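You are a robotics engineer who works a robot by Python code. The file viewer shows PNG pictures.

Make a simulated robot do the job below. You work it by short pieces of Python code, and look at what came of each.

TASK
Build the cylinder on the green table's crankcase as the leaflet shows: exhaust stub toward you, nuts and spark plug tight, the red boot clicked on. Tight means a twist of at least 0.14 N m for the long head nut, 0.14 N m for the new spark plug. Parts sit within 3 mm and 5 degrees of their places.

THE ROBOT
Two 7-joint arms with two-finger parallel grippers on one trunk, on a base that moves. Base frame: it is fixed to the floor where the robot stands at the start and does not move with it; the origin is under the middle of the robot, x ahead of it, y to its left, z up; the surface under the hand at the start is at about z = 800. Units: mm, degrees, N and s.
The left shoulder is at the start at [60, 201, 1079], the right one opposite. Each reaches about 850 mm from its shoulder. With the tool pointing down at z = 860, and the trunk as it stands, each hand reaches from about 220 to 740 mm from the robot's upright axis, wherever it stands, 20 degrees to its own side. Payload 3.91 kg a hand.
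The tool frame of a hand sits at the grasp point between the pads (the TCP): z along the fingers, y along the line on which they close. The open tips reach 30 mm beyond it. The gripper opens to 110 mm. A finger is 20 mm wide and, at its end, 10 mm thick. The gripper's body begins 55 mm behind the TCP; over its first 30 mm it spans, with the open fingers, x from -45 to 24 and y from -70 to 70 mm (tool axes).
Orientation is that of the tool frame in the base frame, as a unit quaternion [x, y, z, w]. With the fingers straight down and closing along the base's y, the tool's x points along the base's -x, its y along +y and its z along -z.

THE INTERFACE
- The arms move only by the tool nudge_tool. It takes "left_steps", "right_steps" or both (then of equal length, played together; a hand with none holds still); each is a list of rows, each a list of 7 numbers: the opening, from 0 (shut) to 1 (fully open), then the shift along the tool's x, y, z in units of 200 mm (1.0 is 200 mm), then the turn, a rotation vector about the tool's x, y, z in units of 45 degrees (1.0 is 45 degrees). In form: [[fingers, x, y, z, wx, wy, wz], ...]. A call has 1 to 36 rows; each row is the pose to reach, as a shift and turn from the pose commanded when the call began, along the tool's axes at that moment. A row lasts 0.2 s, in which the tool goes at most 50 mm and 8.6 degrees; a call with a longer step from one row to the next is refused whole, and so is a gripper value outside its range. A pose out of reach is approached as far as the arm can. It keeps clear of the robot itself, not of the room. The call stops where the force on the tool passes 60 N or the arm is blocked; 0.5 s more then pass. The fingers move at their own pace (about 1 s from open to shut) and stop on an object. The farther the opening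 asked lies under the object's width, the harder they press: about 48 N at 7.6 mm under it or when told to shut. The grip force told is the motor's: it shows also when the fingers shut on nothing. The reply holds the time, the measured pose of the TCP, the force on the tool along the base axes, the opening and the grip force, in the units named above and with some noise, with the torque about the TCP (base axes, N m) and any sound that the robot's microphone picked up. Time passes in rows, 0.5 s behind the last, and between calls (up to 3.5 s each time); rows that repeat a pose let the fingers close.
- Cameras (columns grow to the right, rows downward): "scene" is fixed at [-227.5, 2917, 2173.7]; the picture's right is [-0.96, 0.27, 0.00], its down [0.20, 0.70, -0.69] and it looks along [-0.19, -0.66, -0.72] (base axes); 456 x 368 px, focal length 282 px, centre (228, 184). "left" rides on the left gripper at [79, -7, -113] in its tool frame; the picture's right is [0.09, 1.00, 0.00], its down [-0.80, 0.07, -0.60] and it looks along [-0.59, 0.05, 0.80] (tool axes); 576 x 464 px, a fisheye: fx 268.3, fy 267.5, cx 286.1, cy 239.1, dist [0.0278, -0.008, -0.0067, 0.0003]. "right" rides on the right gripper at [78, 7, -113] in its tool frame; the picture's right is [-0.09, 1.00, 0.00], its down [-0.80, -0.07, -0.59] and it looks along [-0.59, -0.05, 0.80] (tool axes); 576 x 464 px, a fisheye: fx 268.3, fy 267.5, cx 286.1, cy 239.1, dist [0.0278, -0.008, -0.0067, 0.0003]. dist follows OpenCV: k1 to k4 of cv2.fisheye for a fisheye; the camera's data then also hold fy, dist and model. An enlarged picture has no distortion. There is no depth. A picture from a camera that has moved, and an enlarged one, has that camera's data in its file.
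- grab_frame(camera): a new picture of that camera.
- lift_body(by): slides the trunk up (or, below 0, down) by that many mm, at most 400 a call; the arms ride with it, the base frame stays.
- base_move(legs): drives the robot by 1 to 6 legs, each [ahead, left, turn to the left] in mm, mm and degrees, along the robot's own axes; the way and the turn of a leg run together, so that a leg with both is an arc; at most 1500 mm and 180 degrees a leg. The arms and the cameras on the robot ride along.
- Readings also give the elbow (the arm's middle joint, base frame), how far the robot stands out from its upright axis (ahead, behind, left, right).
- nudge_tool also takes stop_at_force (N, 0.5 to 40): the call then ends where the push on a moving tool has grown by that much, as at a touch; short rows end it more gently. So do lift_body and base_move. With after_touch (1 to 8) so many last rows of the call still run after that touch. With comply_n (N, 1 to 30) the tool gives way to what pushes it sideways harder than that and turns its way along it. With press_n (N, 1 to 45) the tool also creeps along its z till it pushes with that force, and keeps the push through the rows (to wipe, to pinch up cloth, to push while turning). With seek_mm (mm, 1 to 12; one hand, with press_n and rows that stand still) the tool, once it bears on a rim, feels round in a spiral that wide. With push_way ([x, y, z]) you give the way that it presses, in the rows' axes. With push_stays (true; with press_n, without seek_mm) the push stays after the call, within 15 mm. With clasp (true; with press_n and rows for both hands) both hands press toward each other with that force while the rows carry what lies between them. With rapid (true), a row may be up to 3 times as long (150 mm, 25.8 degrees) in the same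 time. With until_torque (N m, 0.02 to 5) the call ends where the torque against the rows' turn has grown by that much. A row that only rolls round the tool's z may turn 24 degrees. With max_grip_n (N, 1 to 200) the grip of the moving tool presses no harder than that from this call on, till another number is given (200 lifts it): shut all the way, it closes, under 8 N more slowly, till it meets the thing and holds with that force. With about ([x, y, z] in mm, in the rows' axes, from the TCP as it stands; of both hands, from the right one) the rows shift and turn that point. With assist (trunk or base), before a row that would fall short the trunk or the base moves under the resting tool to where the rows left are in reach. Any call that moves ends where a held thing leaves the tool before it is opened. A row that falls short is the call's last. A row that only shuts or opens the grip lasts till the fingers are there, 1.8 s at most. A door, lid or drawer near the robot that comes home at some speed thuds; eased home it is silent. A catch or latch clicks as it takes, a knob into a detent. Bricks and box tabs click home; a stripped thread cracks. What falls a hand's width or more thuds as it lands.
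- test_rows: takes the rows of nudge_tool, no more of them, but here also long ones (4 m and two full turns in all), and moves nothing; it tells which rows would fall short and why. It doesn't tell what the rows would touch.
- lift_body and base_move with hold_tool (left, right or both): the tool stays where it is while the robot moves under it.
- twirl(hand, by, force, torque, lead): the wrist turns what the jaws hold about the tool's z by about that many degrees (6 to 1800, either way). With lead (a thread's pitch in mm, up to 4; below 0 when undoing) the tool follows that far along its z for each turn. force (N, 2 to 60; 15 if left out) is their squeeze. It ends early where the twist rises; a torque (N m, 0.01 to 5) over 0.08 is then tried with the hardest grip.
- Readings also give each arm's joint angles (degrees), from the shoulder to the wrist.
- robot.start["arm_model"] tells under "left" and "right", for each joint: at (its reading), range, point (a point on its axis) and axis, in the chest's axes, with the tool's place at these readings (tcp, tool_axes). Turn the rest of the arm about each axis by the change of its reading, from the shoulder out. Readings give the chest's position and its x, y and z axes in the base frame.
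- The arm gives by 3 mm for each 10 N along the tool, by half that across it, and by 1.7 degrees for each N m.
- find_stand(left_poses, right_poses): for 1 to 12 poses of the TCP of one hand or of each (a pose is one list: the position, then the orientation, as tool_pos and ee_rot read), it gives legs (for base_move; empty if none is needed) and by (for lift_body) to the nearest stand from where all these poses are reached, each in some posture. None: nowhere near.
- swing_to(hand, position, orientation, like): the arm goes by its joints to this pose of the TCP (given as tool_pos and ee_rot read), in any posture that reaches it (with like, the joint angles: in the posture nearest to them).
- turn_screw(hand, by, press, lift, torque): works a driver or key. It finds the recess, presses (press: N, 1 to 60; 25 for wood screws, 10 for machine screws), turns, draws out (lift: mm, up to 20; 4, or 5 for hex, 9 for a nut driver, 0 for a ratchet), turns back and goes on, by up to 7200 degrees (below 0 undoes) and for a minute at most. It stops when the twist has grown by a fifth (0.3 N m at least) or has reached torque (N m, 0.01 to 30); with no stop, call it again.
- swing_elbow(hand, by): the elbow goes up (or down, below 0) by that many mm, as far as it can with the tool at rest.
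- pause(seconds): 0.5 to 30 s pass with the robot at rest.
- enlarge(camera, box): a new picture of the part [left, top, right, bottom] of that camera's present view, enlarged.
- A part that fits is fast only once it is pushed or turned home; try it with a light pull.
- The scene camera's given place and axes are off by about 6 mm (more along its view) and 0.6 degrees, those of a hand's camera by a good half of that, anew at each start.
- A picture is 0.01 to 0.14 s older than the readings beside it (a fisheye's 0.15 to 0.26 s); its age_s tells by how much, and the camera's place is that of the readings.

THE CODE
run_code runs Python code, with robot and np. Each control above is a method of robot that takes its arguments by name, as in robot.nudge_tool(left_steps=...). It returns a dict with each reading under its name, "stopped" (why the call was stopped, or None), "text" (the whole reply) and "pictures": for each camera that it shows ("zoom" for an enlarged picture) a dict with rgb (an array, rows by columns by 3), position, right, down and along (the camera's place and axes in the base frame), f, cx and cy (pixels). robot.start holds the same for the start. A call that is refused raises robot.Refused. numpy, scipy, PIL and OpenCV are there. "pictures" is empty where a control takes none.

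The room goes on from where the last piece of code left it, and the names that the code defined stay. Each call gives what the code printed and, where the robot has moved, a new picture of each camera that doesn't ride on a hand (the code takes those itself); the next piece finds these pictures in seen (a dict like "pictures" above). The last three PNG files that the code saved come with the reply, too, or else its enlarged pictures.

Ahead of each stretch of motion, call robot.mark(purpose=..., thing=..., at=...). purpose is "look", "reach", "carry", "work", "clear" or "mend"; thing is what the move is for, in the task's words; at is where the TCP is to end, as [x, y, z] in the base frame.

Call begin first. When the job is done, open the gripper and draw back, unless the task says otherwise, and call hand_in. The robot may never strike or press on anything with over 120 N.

Request:
begin()

```text
The code runs in /workdir/runs/start0.
time_s: 0.0
left_tool_pos: [429.4, 120.2, 1173.0]
left_ee_rot: [0.0, 1.0, 0.001, 0.0]
left_force: [-0.6, 0.3, -0.4]
left_moment: [0.01, 0.0, -0.03]
left_grip_width: 109.9
left_finger_force: 0.0
left_joint angles: [-23.5, 18.1, 3.3, 84.5, -18.9, 86.9, 29.3]
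left_elbow: [154.3, 273.8, 1395.2]
right_tool_pos: [303.8, -223.5, 1207.2]
right_ee_rot: [0.0, 1.0, 0.0, -0.001]
right_force: [0.3, -1.2, -0.1]
right_moment: [0.02, -0.03, -0.02]
right_grip_width: 110.1
right_finger_force: 0.1
right_joint angles: [-21.5, -8.7, -0.3, 101.2, -18.8, 94.8, 20.9]
right_elbow: [13.6, -334.8, 1386.4]
trunk travel left (down, up): [-523.0, 67.0]
robot x, y, heading: [-0.8, 0.3, -0.4]
stands out: [480.0, 287.0, 346.0, 407.0]
chest position: [1.1, -0.7, 1078.8]
chest axes: [[1.0, 0.0, -0.0012], [0.0, 1.0, 0.0003], [0.0012, -0.0003, 1.0]]
at 0 s; pictures: scene
```

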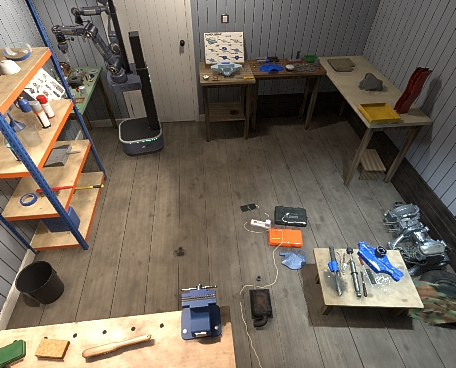

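```python
from PIL import Image
print({k:(v if k not in('pictures','text') else '...') for k,v in robot.start.items()})
def save(p,name,scale=1):
    im=Image.fromarray(p['rgb'].astype('uint8'))
    if scale!=1: im=im.resize((int(im.width*scale),int(im.height*scale)),Image.LANCZOS)
    im.save(name)
L=robot.grab_frame(camera='left')['pictures']['left']
R=robot.grab_frame(camera='right')['pictures']['right']
print({k:v for k,v in L.items() if k!='rgb'})
print({k:v for k,v in R.items() if k!='rgb'})
save(L,'l0.png',2);save(R,'r0.png',2)
Z=robot.enlarge(camera='scene',box=[20,40,130,130])['pictures']['zoom']
print({k:v for k,v in Z.items() if k!='rgb'},Z['rgb'].shape)
save(Z,'z.png')
```

```text
{'stopped': None, 'text': '...', 'time_s': 0.0, 'left_tool_pos': [429.4, 120.2, 1173.0], 'left_ee_rot': [0.0, 1.0, 0.001, 0.0], 'left_force': [-0.6, 0.3, -0.4], 'left_moment': [0.01, 0.0, -0.03], 'left_grip_width': 109.9, 'left_finger_force': 0.0, 'left_joint angles': [-23.5, 18.1, 3.3, 84.5, -18.9, 86.9, 29.3], 'left_elbow': [154.3, 273.8, 1395.2], 'right_tool_pos': [303.8, -223.5, 1207.2], 'right_ee_rot': [0.0, 1.0, 0.0, -0.001], 'right_force': [0.3, -1.2, -0.1], 'right_moment': [0.02, -0.03, -0.02], 'right_grip_width': 110.1, 'right_finger_force': 0.1, 'right_joint angles': [-21.5, -8.7, -0.3, 101.2, -18.8, 94.8, 20.9], 'right_elbow': [13.6, -334.8, 1386.4], 'trunk travel left (down, up)': [-523.0, 67.0], 'robot x, y, heading': [-0.8, 0.3, -0.4], 'stands out': [480.0, 287.0, 346.0, 407.0], 'chest position': [1.1, -0.7, 1078.8], 'chest axes': [[1.0, 0.0, -0.0012], [0.0, 1.0, 0.0003], [0.0012, -0.0003, 1.0]], 'pictures': '...', 'arm_model': {'left': {'at': [-23.49, 18.11, 3.28, 84.48, -18.89, 86.94, 29.29], 'range': [[-129.0, 129.0], [-84.0, 118.0], [-147.0, 147.0], [2.0, 152.0],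 [-164.0, 164.0], [-115.0, 115.0], [-172.0, 172.0]], 'point': [[58.9, 146.5, -150.9], [58.7, 201.7, 0.2], [87.5, 223.0, 95.1], [154.7, 272.6, 316.5], [241.7, 223.9, 311.3], [426.5, 120.3, 300.2], [426.6, 120.2, 230.2]], 'axis': [[-0.0011, 0.3432, 0.9393], [0.3989, 0.8615, -0.3143], [-0.2839, -0.2099, -0.9356], [0.4481, 0.8336, -0.323], [-0.8711, 0.4884, 0.052], [0.4891, 0.8722, 0.0003], [-0.0013, 0.0004, 1.0]], 'slides': [False, False, False, False, False, False, False], 'tcp': [426.8, 120.2, 95.2], 'tool_axes': [[-1.0, -0.0001, -0.0013], [-0.0001, 1.0, -0.0004], [0.0013, -0.0004, -1.0]]}, 'right': {'at': [-21.55, -8.69, -0.3, 101.18, -18.75, 94.78, 20.88], 'range': [[-129.0, 129.0], [-84.0, 118.0], [-147.0, 147.0], [2.0, 152.0], [-164.0, 164.0], [-115.0, 115.0], [-172.0, 172.0]], 'point': [[58.9, -146.0, -150.9], [58.7, -201.1, 0.3], [44.4, -240.7, 92.6], [10.9, -333.2, 307.8], [103.9, -297.7, 316.2], [301.4, -222.4, 334.1], [301.5, -222.4, 264.1]], 'axis': [[0.0011, 0.3426, -0.9395], [-0.3677, 0.8738, 0.3183], [-0.1415, -0.3908, 0.9095], [-0.3628, 0.8753, 0.3197], [0.931, 0.3551, 0.0843], [-0.3563, 0.9344, -0.0007], [0.0012, -0.0003, -1.0]], 'slides': [False, False, False, False, False, False, False], 'tcp': [301.6, -222.5, 129.1], 'tool_axes': [[-1.0, 0.0001, -0.0012], [0.0001, 1.0, -0.0003], [0.0012, -0.0003, -1.0]]}}}
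{'position': array([ 350.4,  112.8, 1285.9]), 'right': array([-0.0891,  0.996 ,  0.0013]), 'down': array([0.8015, 0.071 , 0.5938]), 'along': array([ 0.5913,  0.0539, -0.8047]), 'f': 268.3, 'cx': 286.1, 'cy': 239.1, 'fy': 267.5, 'dist': array([ 0.0278, -0.008 , -0.0067,  0.0003]), 'model': 'fisheye', 'age_s': 0.198}
{'position': array([ 226. , -216.4, 1320.2]), 'right': array([0.0891, 0.996 , 0.0015]), 'down': array([ 0.8008, -0.0725,  0.5945]), 'along': array([ 0.5923, -0.0518, -0.8041]), 'f': 268.3, 'cx': 286.1, 'cy': 239.1, 'fy': 267.5, 'dist': array([ 0.0278, -0.008 , -0.0067,  0.0003]), 'model': 'fisheye', 'age_s': 0.182}
{'position': array([-227.5, 2917. , 2173.7]), 'right': array([-0.9629,  0.27  ,  0.    ]), 'down': array([ 0.1954,  0.6966, -0.6903]), 'along': array([-0.1864, -0.6647, -0.7235]), 'f': 1151.5, 'cx': 853.6, 'cy': 588.8, 'age_s': 0.074} (368, 456, 3)
at 0 s; pictures: l0.png, r0.png, z.png
```

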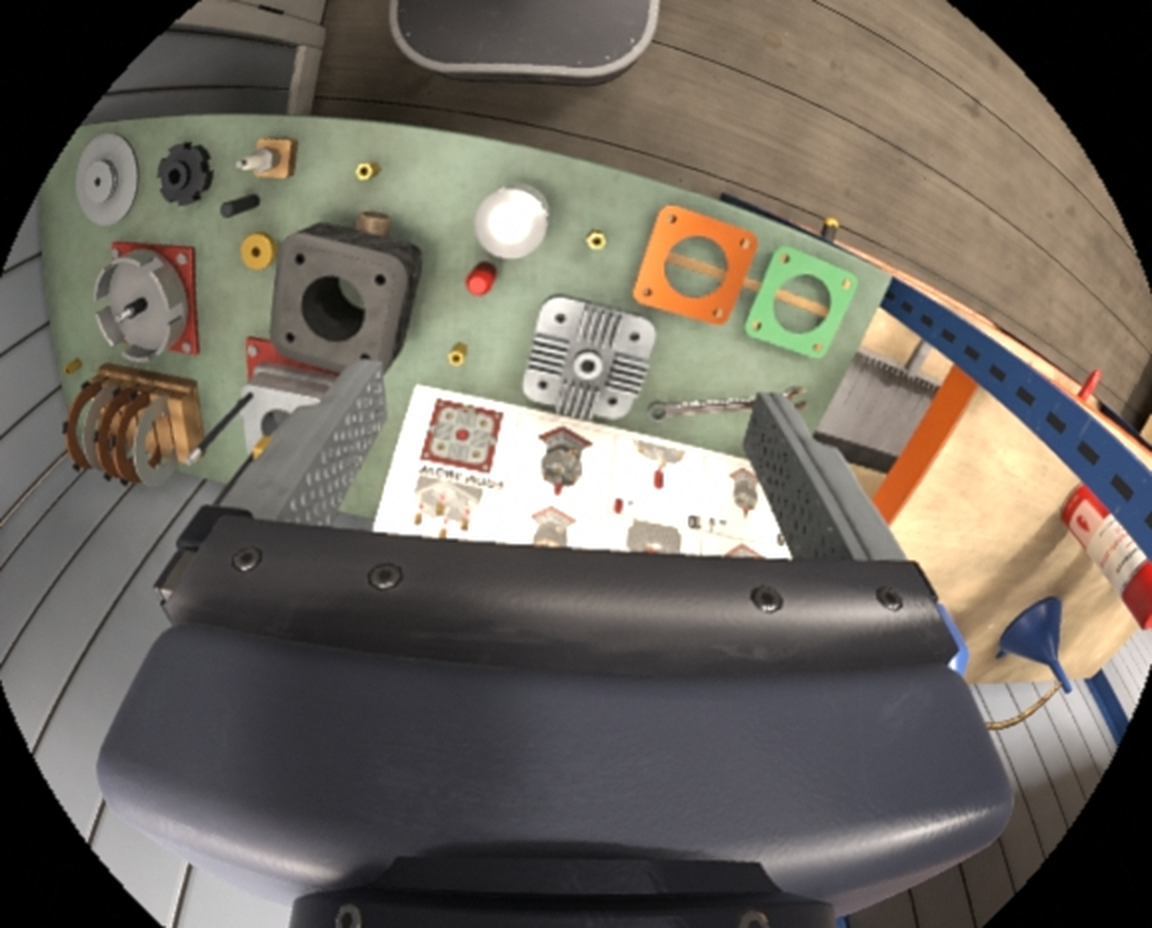

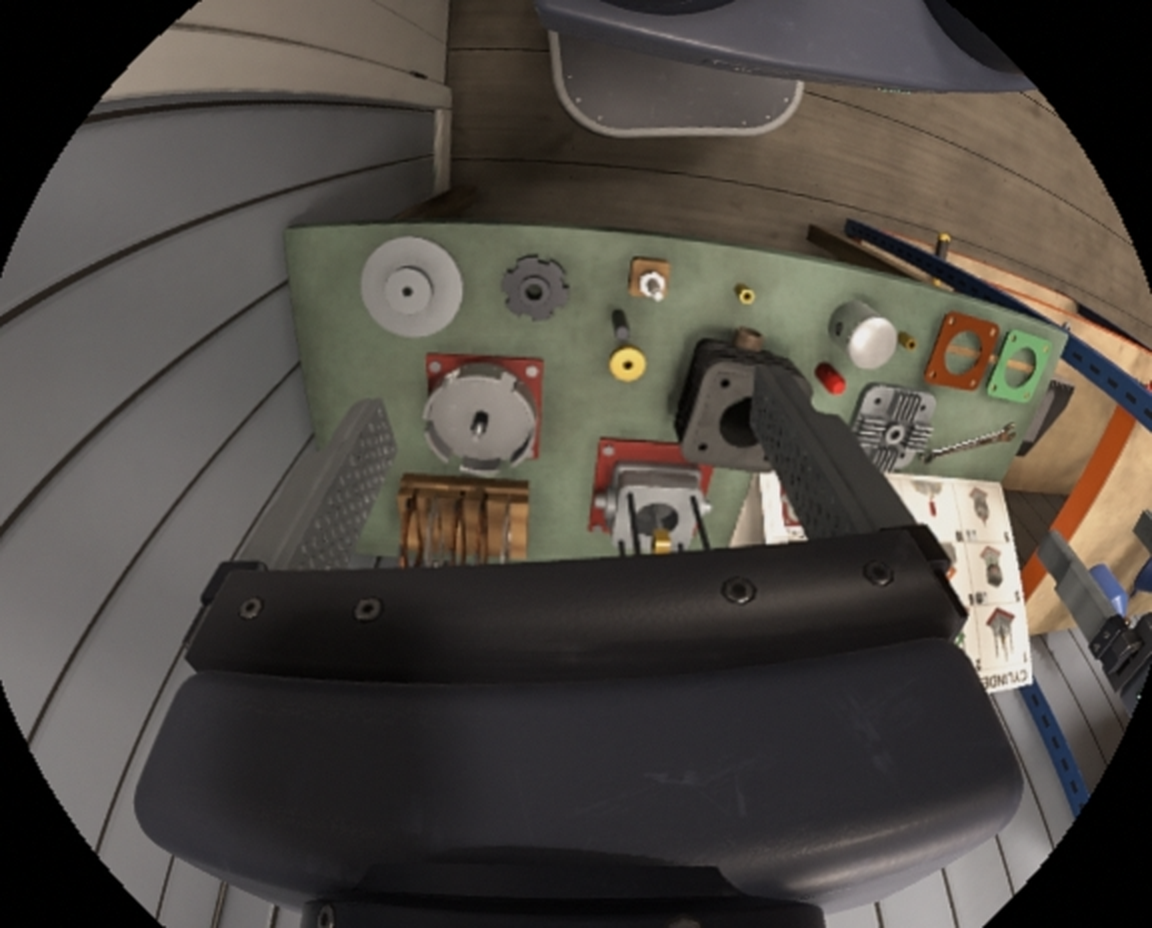

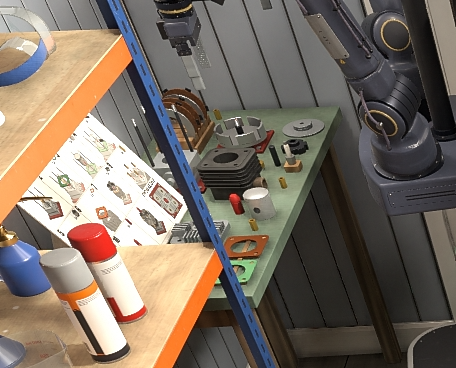

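```python
def zoom(cam,box,name=None,scale=2,rot=False):
    Z=robot.enlarge(camera=cam,box=[int(b) for b in box])['pictures']['zoom']
    if name:
        im=Image.fromarray(Z['rgb'].astype('uint8'))
        if scale!=1: im=im.resize((int(im.width*scale),int(im.height*scale)),Image.LANCZOS)
        if rot: im=im.rotate(180)
        im.save(name)
    return Z
Z=zoom('scene',[18,62,74,106],'a.png')
Z=zoom('left',[185,185,305,285],'b.png',rot=True)
Z=zoom('right',[420,230,540,350],'c.png',rot=True)
print(Z['rgb'].shape)
```

```text
(576, 576, 3)
at 0 s; pictures: a.png, b.png, c.png
```

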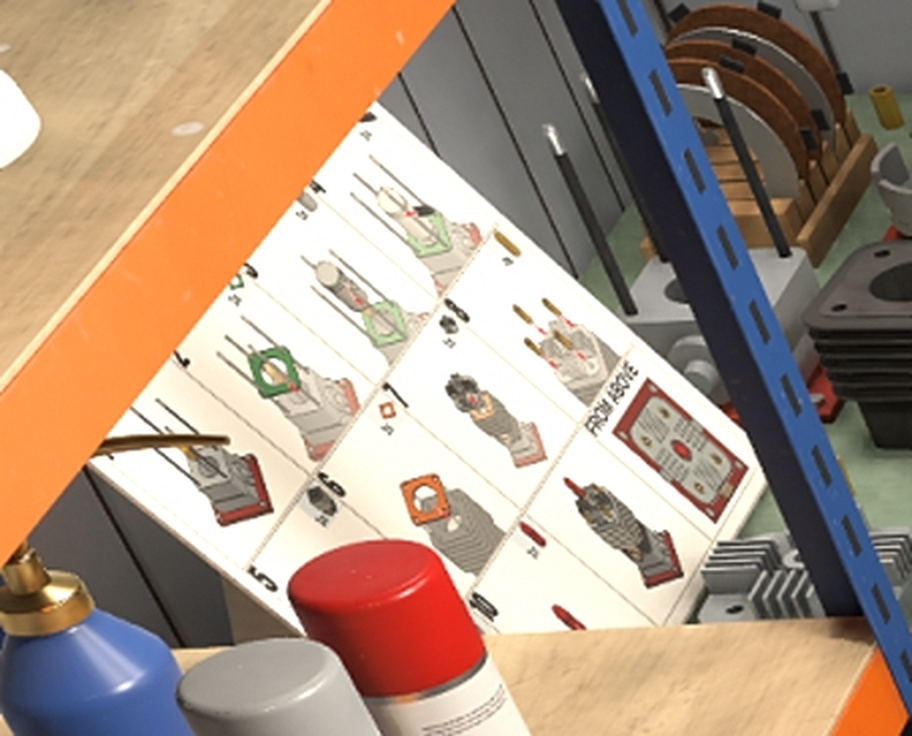

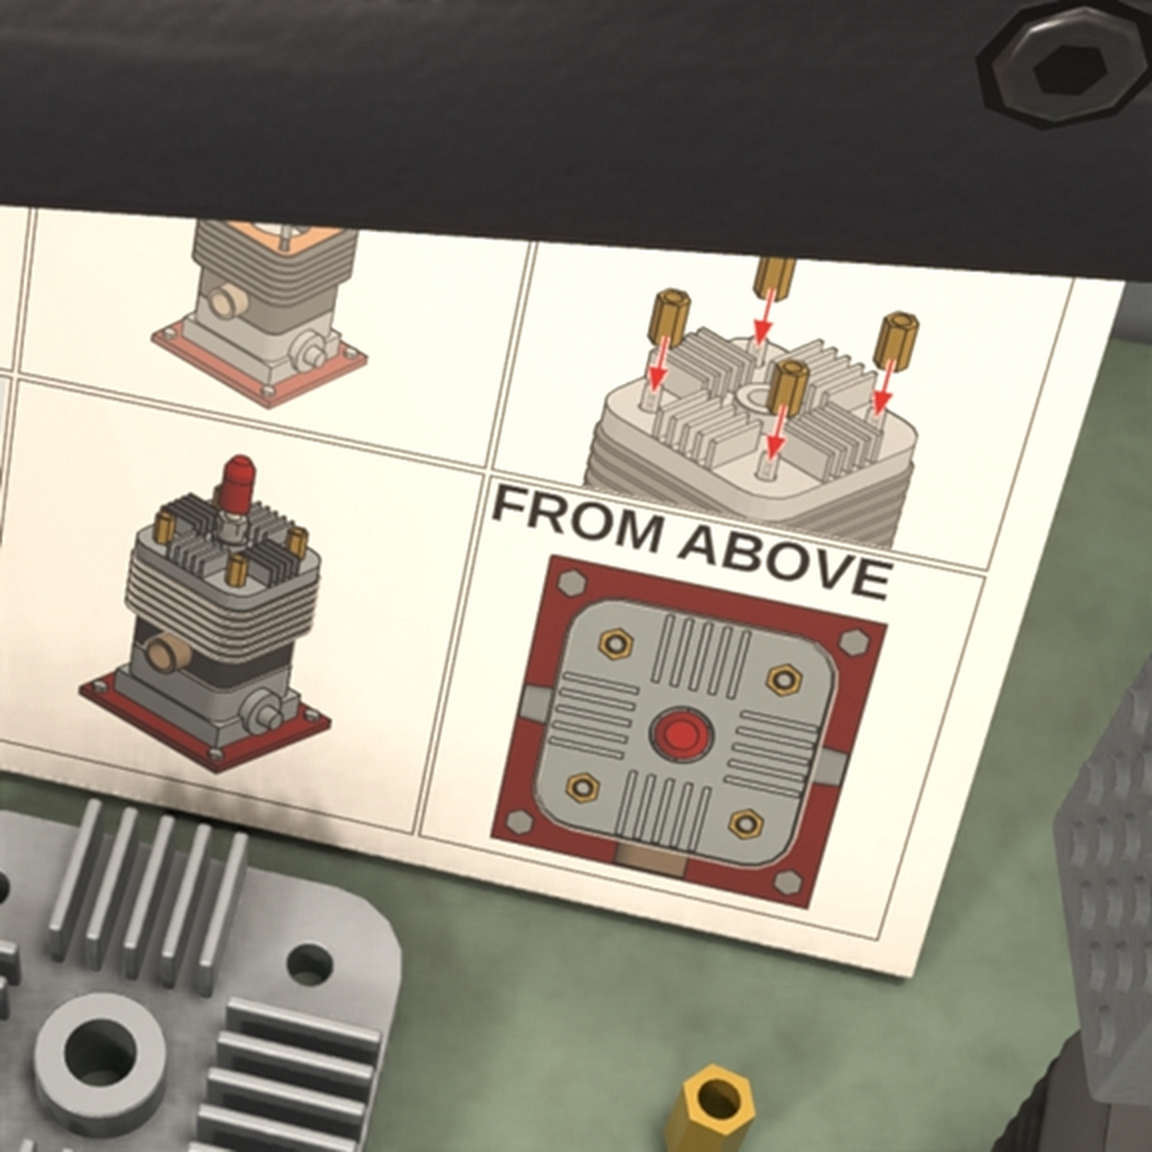

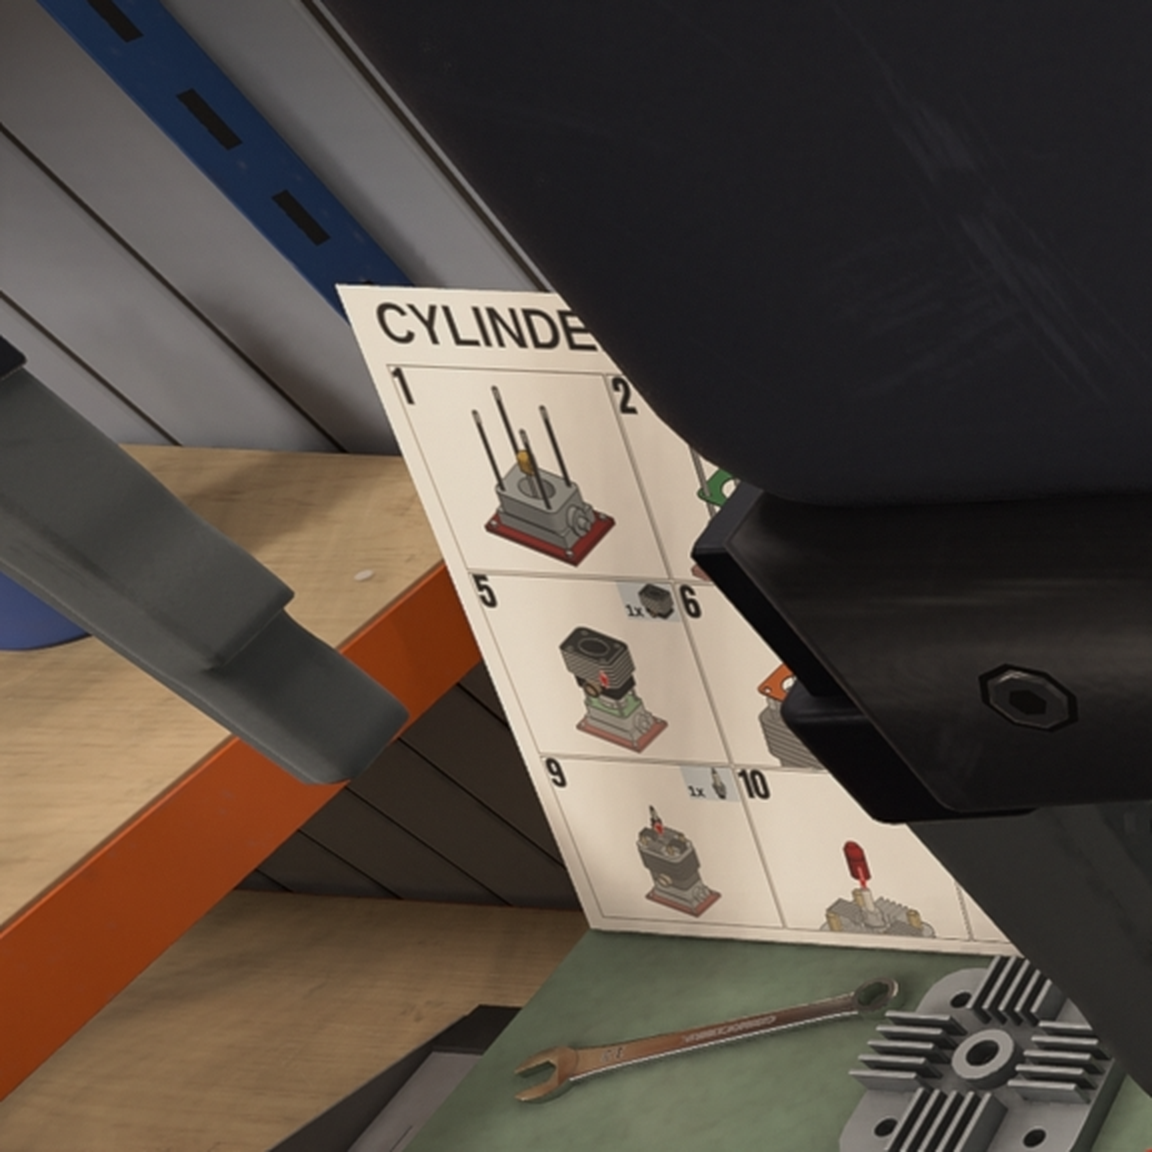

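```python
ZR1=zoom('right',[280,195,376,291],'a.png',rot=True)
ZR2=zoom('right',[290,115,386,211],'b.png',rot=True)
ZL1=zoom('left',[85,165,181,261],'c.png',rot=True)
print({k:v for k,v in ZR1.items() if k!='rgb'})
```

```text
{'position': array([ 226. , -216.4, 1320.2]), 'right': array([0.0891, 0.996 , 0.0015]), 'down': array([ 0.8008, -0.0725,  0.5945]), 'along': array([ 0.5923, -0.0518, -0.8041]), 'f': 1532.9, 'cx': 36.1, 'cy': 264.0, 'age_s': 0.182}
at 0 s; pictures: a.png, b.png, c.png
```

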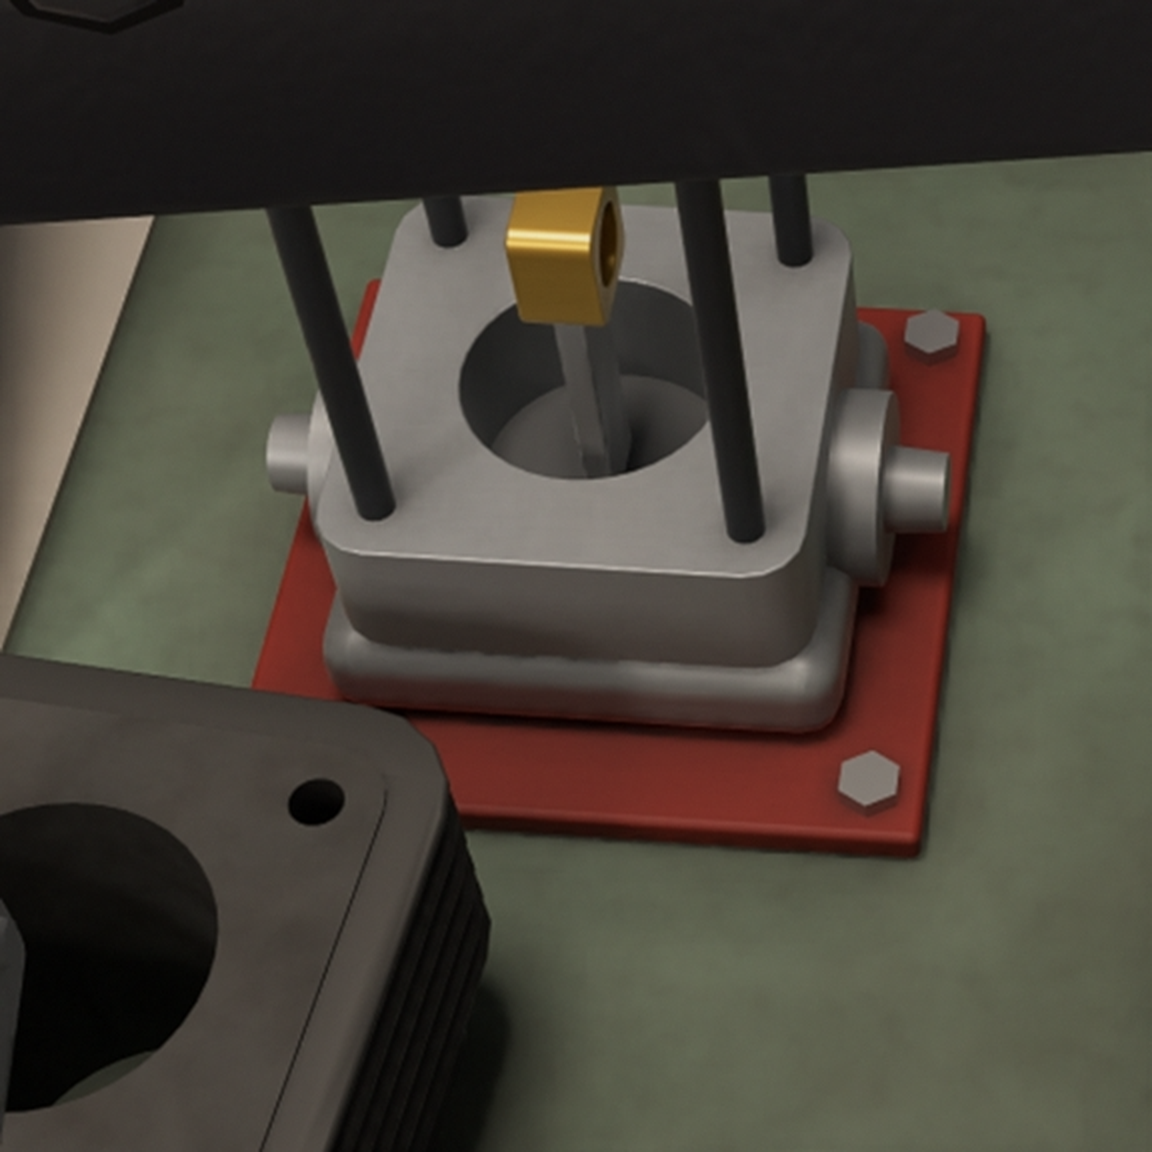

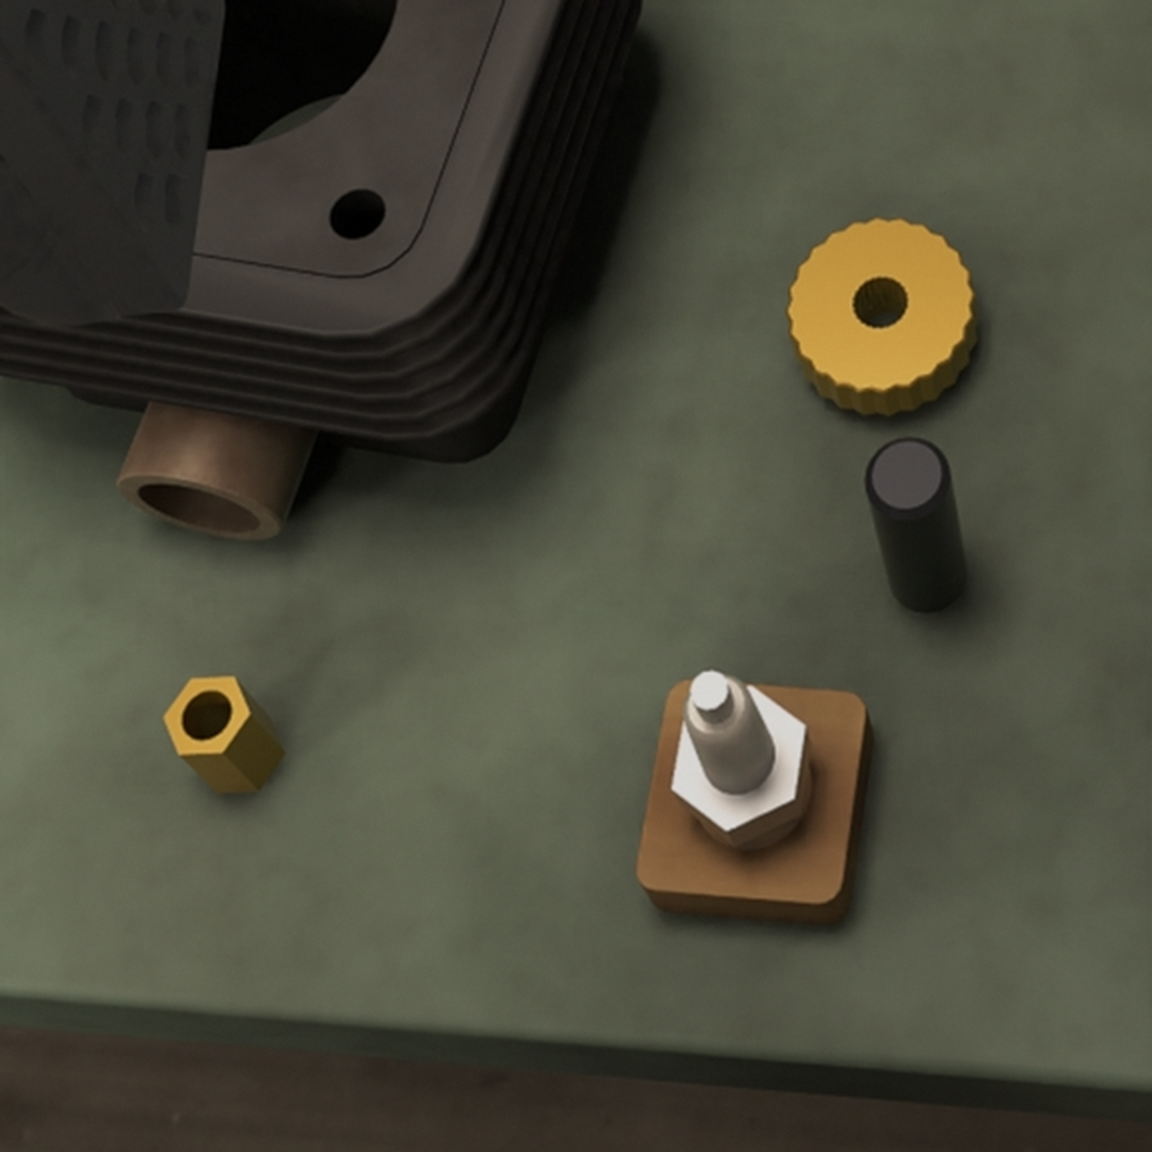

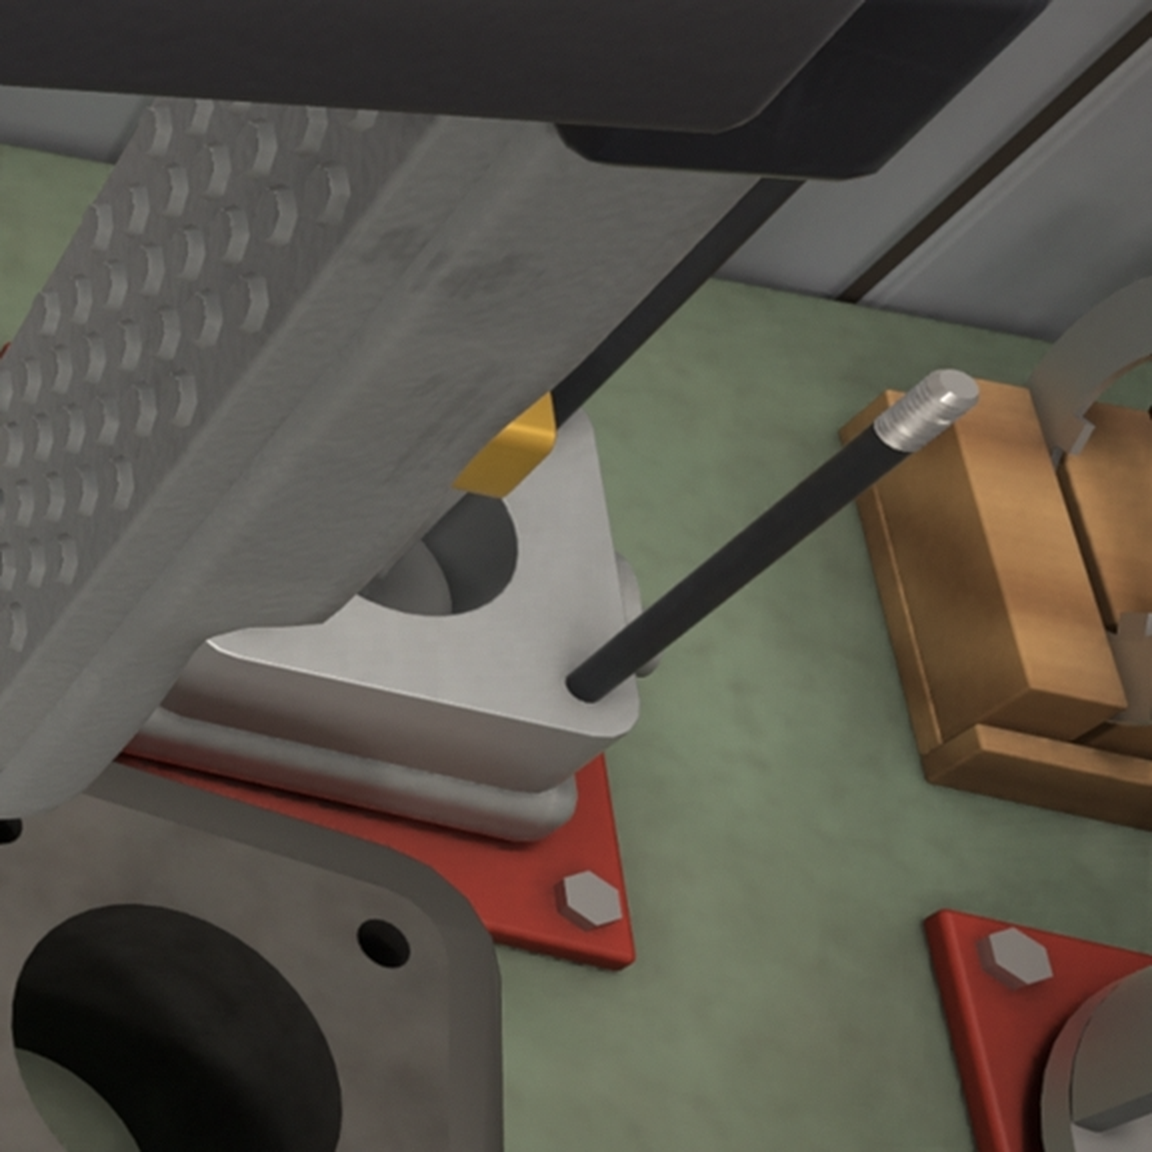

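```python
ZL2=zoom('left',[100,55,220,175],'a.png',rot=True)
ZL3=zoom('left',[215,80,315,190],'b.png',rot=True)
ZL4=zoom('left',[312,85,432,205],'c.png',rot=True)
```

```text
at 0 s; pictures: a.png, b.png, c.png
```

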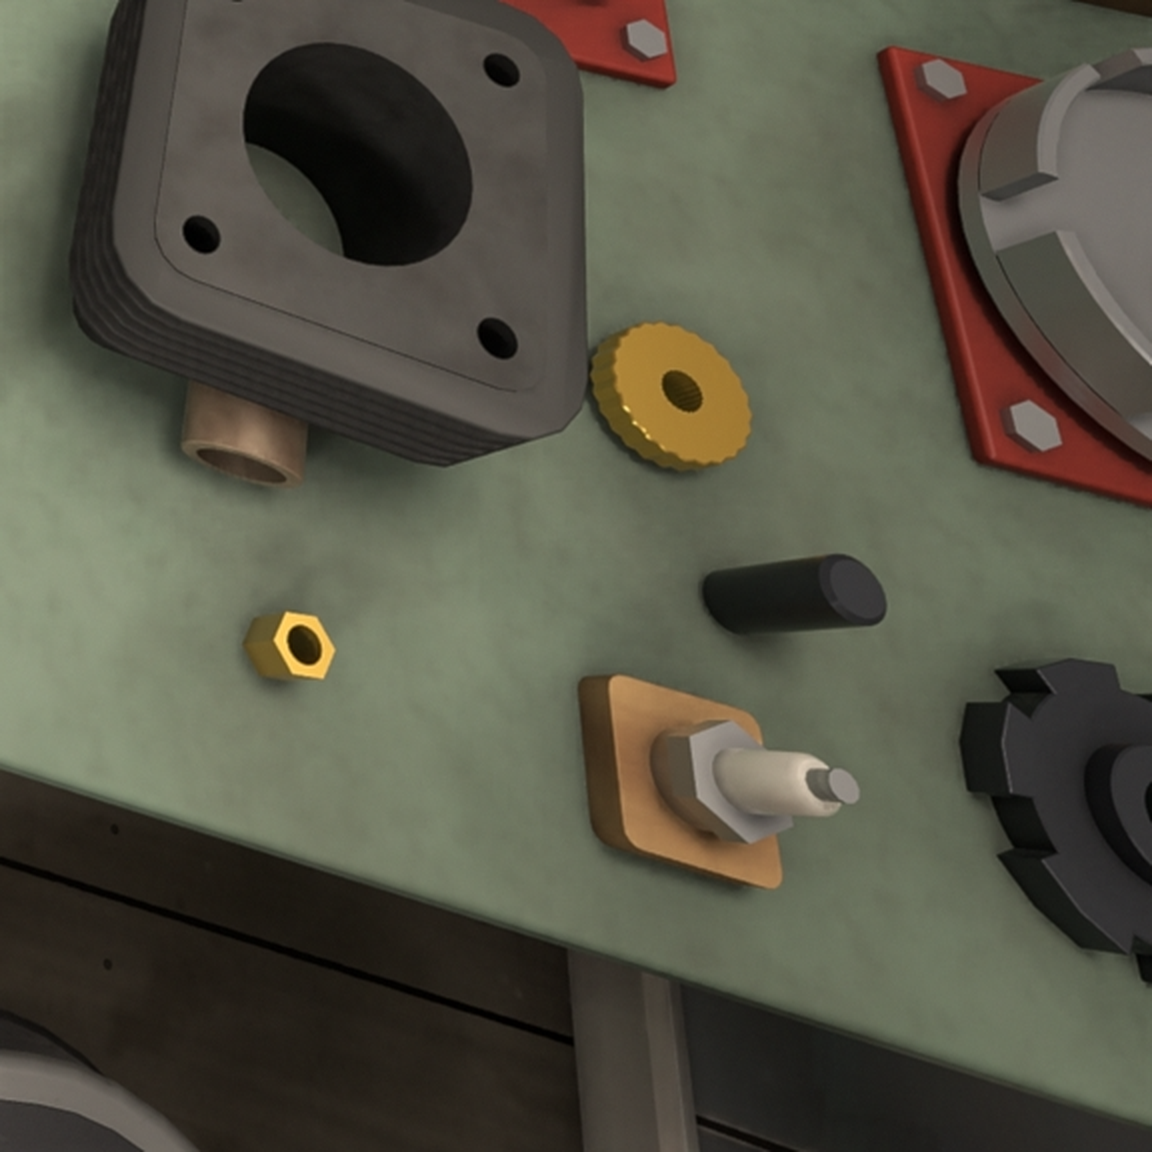

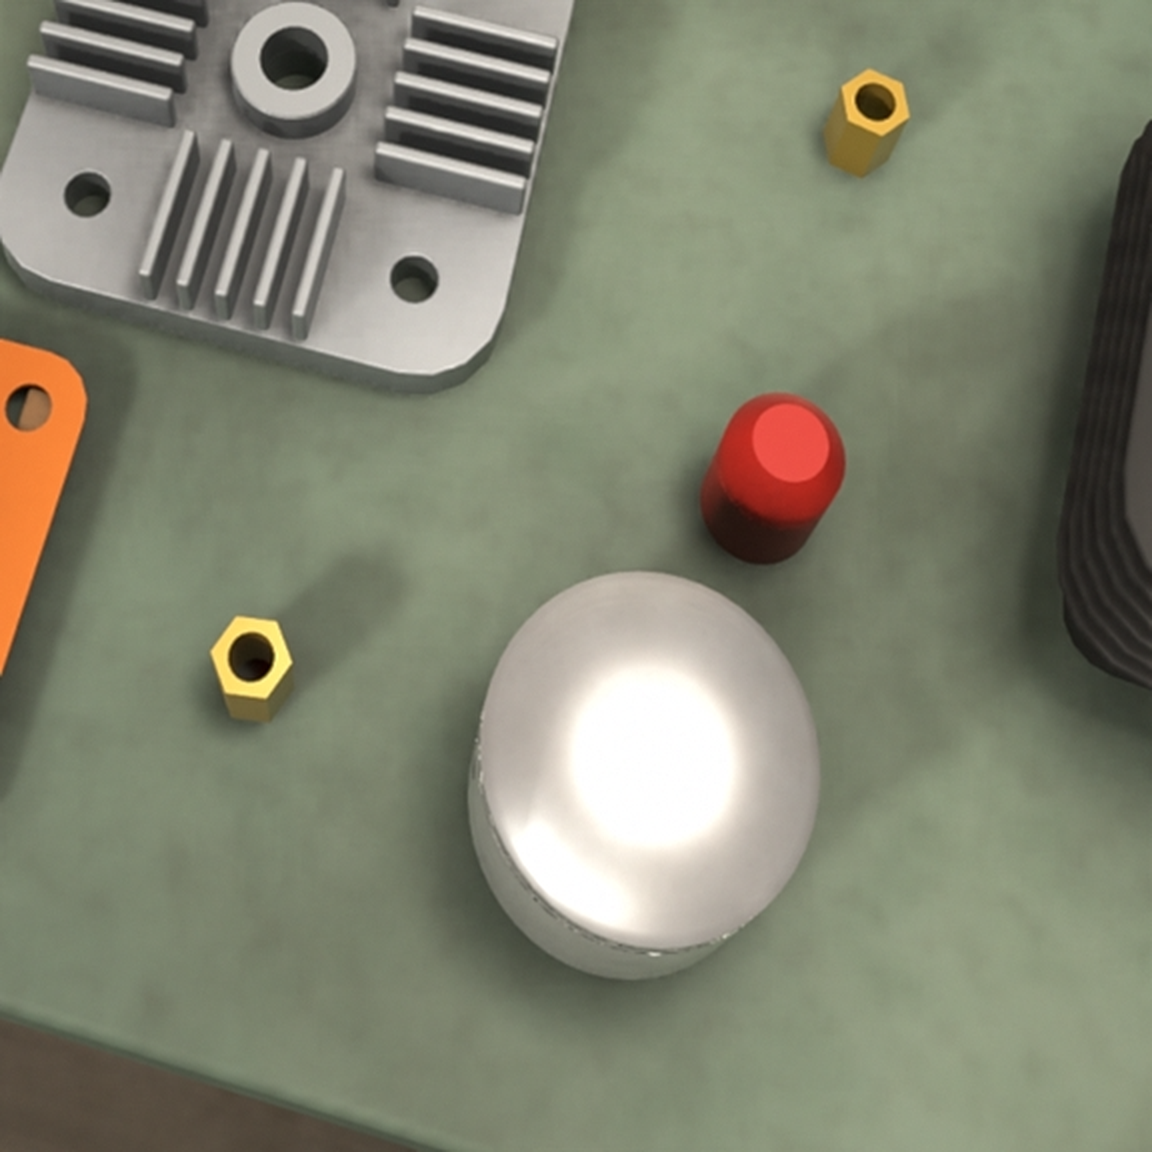

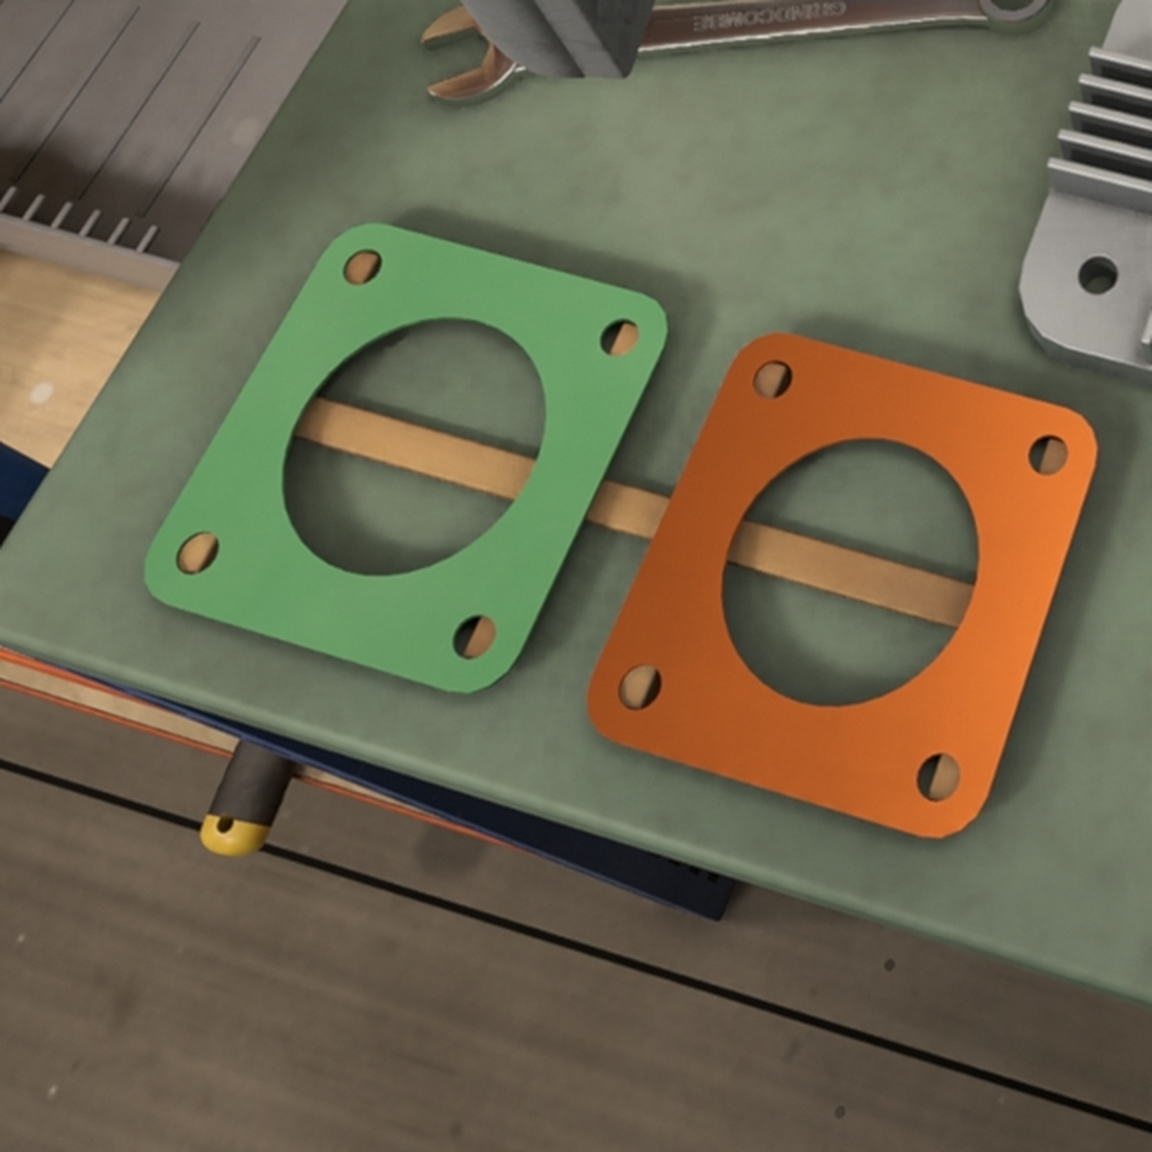

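```python
import cv2
from scipy.spatial.transform import Rotation as Rot, Slerp
from scipy.optimize import least_squares
np.set_printoptions(precision=2,suppress=True,linewidth=150)
def camR(P):
    M=np.array([P['right'],P['down'],P['along']]).T
    U,_,Vt=np.linalg.svd(M); return U@Vt
def proj(P,X):
    X=np.atleast_2d(np.array(X,float)); c=(X-P['position'])@camR(P)
    if P.get('model')=='fisheye':
        r=np.hypot(c[:,0],c[:,1]); th=np.arctan2(r,c[:,2]); k=P['dist']
        td=th*(1+k[0]*th**2+k[1]*th**4+k[2]*th**6+k[3]*th**8)
        s=td/np.maximum(r,1e-9)
        return np.c_[P['cx']+P['f']*s*c[:,0],P['cy']+P['fy']*s*c[:,1]]
    return np.c_[P['cx']+P['f']*c[:,0]/c[:,2],P['cy']+P.get('fy',P['f'])*c[:,1]/c[:,2]]
def ray(P,uv):
    x=(uv[0]-P['cx'])/P['f']; y=(uv[1]-P['cy'])/P.get('fy',P['f'])
    if P.get('model')=='fisheye':
        td=np.hypot(x,y); th=td; k=P['dist']
        for _ in range(30): th=td/(1+k[0]*th**2+k[1]*th**4+k[2]*th**6+k[3]*th**8)
        d=np.array([x/td*np.sin(th),y/td*np.sin(th),np.cos(th)])
    else: d=np.array([x,y,1.])
    d=camR(P)@d; return np.array(P['position'],float),d/np.linalg.norm(d)
def D(P,u,v,s=2):  # from rotated, scaled display
    h,w=P['rgb'].shape[:2]; return (w-u/s,h-v/s)
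def tri(*rs):
    A=np.zeros((3,3));b=np.zeros(3)
    for o,d in rs:
        M=np.eye(3)-np.outer(d,d);A+=M;b+=M@o
    X=np.linalg.solve(A,b)
    return X,[float(np.round(np.linalg.norm(np.cross(X-o,d)),2)) for o,d in rs]
def atz(r,z): o,d=r; return o+d*(z-o[2])/d[2]
def rd(P,u,v,s=2): return ray(P,D(P,u,v,s))
print('nutA top',tri(rd(ZR2,207,716),rd(ZL2,304,645)))
print('pin top',tri(rd(ZR2,908,474),rd(ZL2,855,590)))
print('pin bot',tri(rd(ZR2,927,575),rd(ZL2,733,600)))
print('plug top',tri(rd(ZR2,709,691),rd(ZL2,843,786)))
print('knurl top',tri(rd(ZR2,880,302),rd(ZL2,682,391)))
print('barrel hole FR',tri(rd(ZR2,357,214),rd(ZL2,497,338)))
print('barrel hole BR',tri(rd(ZR1,316,802),rd(ZL2,501,70)))
print('bolt FR',tri(rd(ZR1,869,778),rd(ZL1,591,898)))
print('stud FR base',tri(rd(ZR1,745,530),rd(ZL1,585,686)))
ZL5=zoom('left',[10,155,70,215],'a.png',rot=True)
ZR3=zoom('right',[395,135,475,215],'b.png',rot=True)
ZS=zoom('scene',[60,62,100,100],'c.png',scale=3)
```

```text
nutA top (array([385.6 , -59.25, 825.69]), [1.22, 1.22])
pin top (array([ 407.25, -184.81,  852.96]), [1.7, 1.7])
pin bot (array([ 407.52, -184.68,  803.28]), [0.86, 0.86])
plug top (array([ 366.7 , -153.56,  873.53]), [1.36, 1.36])
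knurl top (array([ 455.99, -178.35,  818.97]), [1.35, 1.35])
barrel hole FR (array([448.73, -94.57, 887.43]), [1.29, 1.29])
barrel hole BR (array([ 517.43, -112.74,  887.8 ]), [1.34, 1.34])
bolt FR (array([ 562.91, -203.72,  814.45]), [1.41, 1.41])
stud FR base (array([ 589.14, -184.37,  863.31]), [0.97, 0.97])
at 0 s; pictures: a.png, b.png, c.png
```

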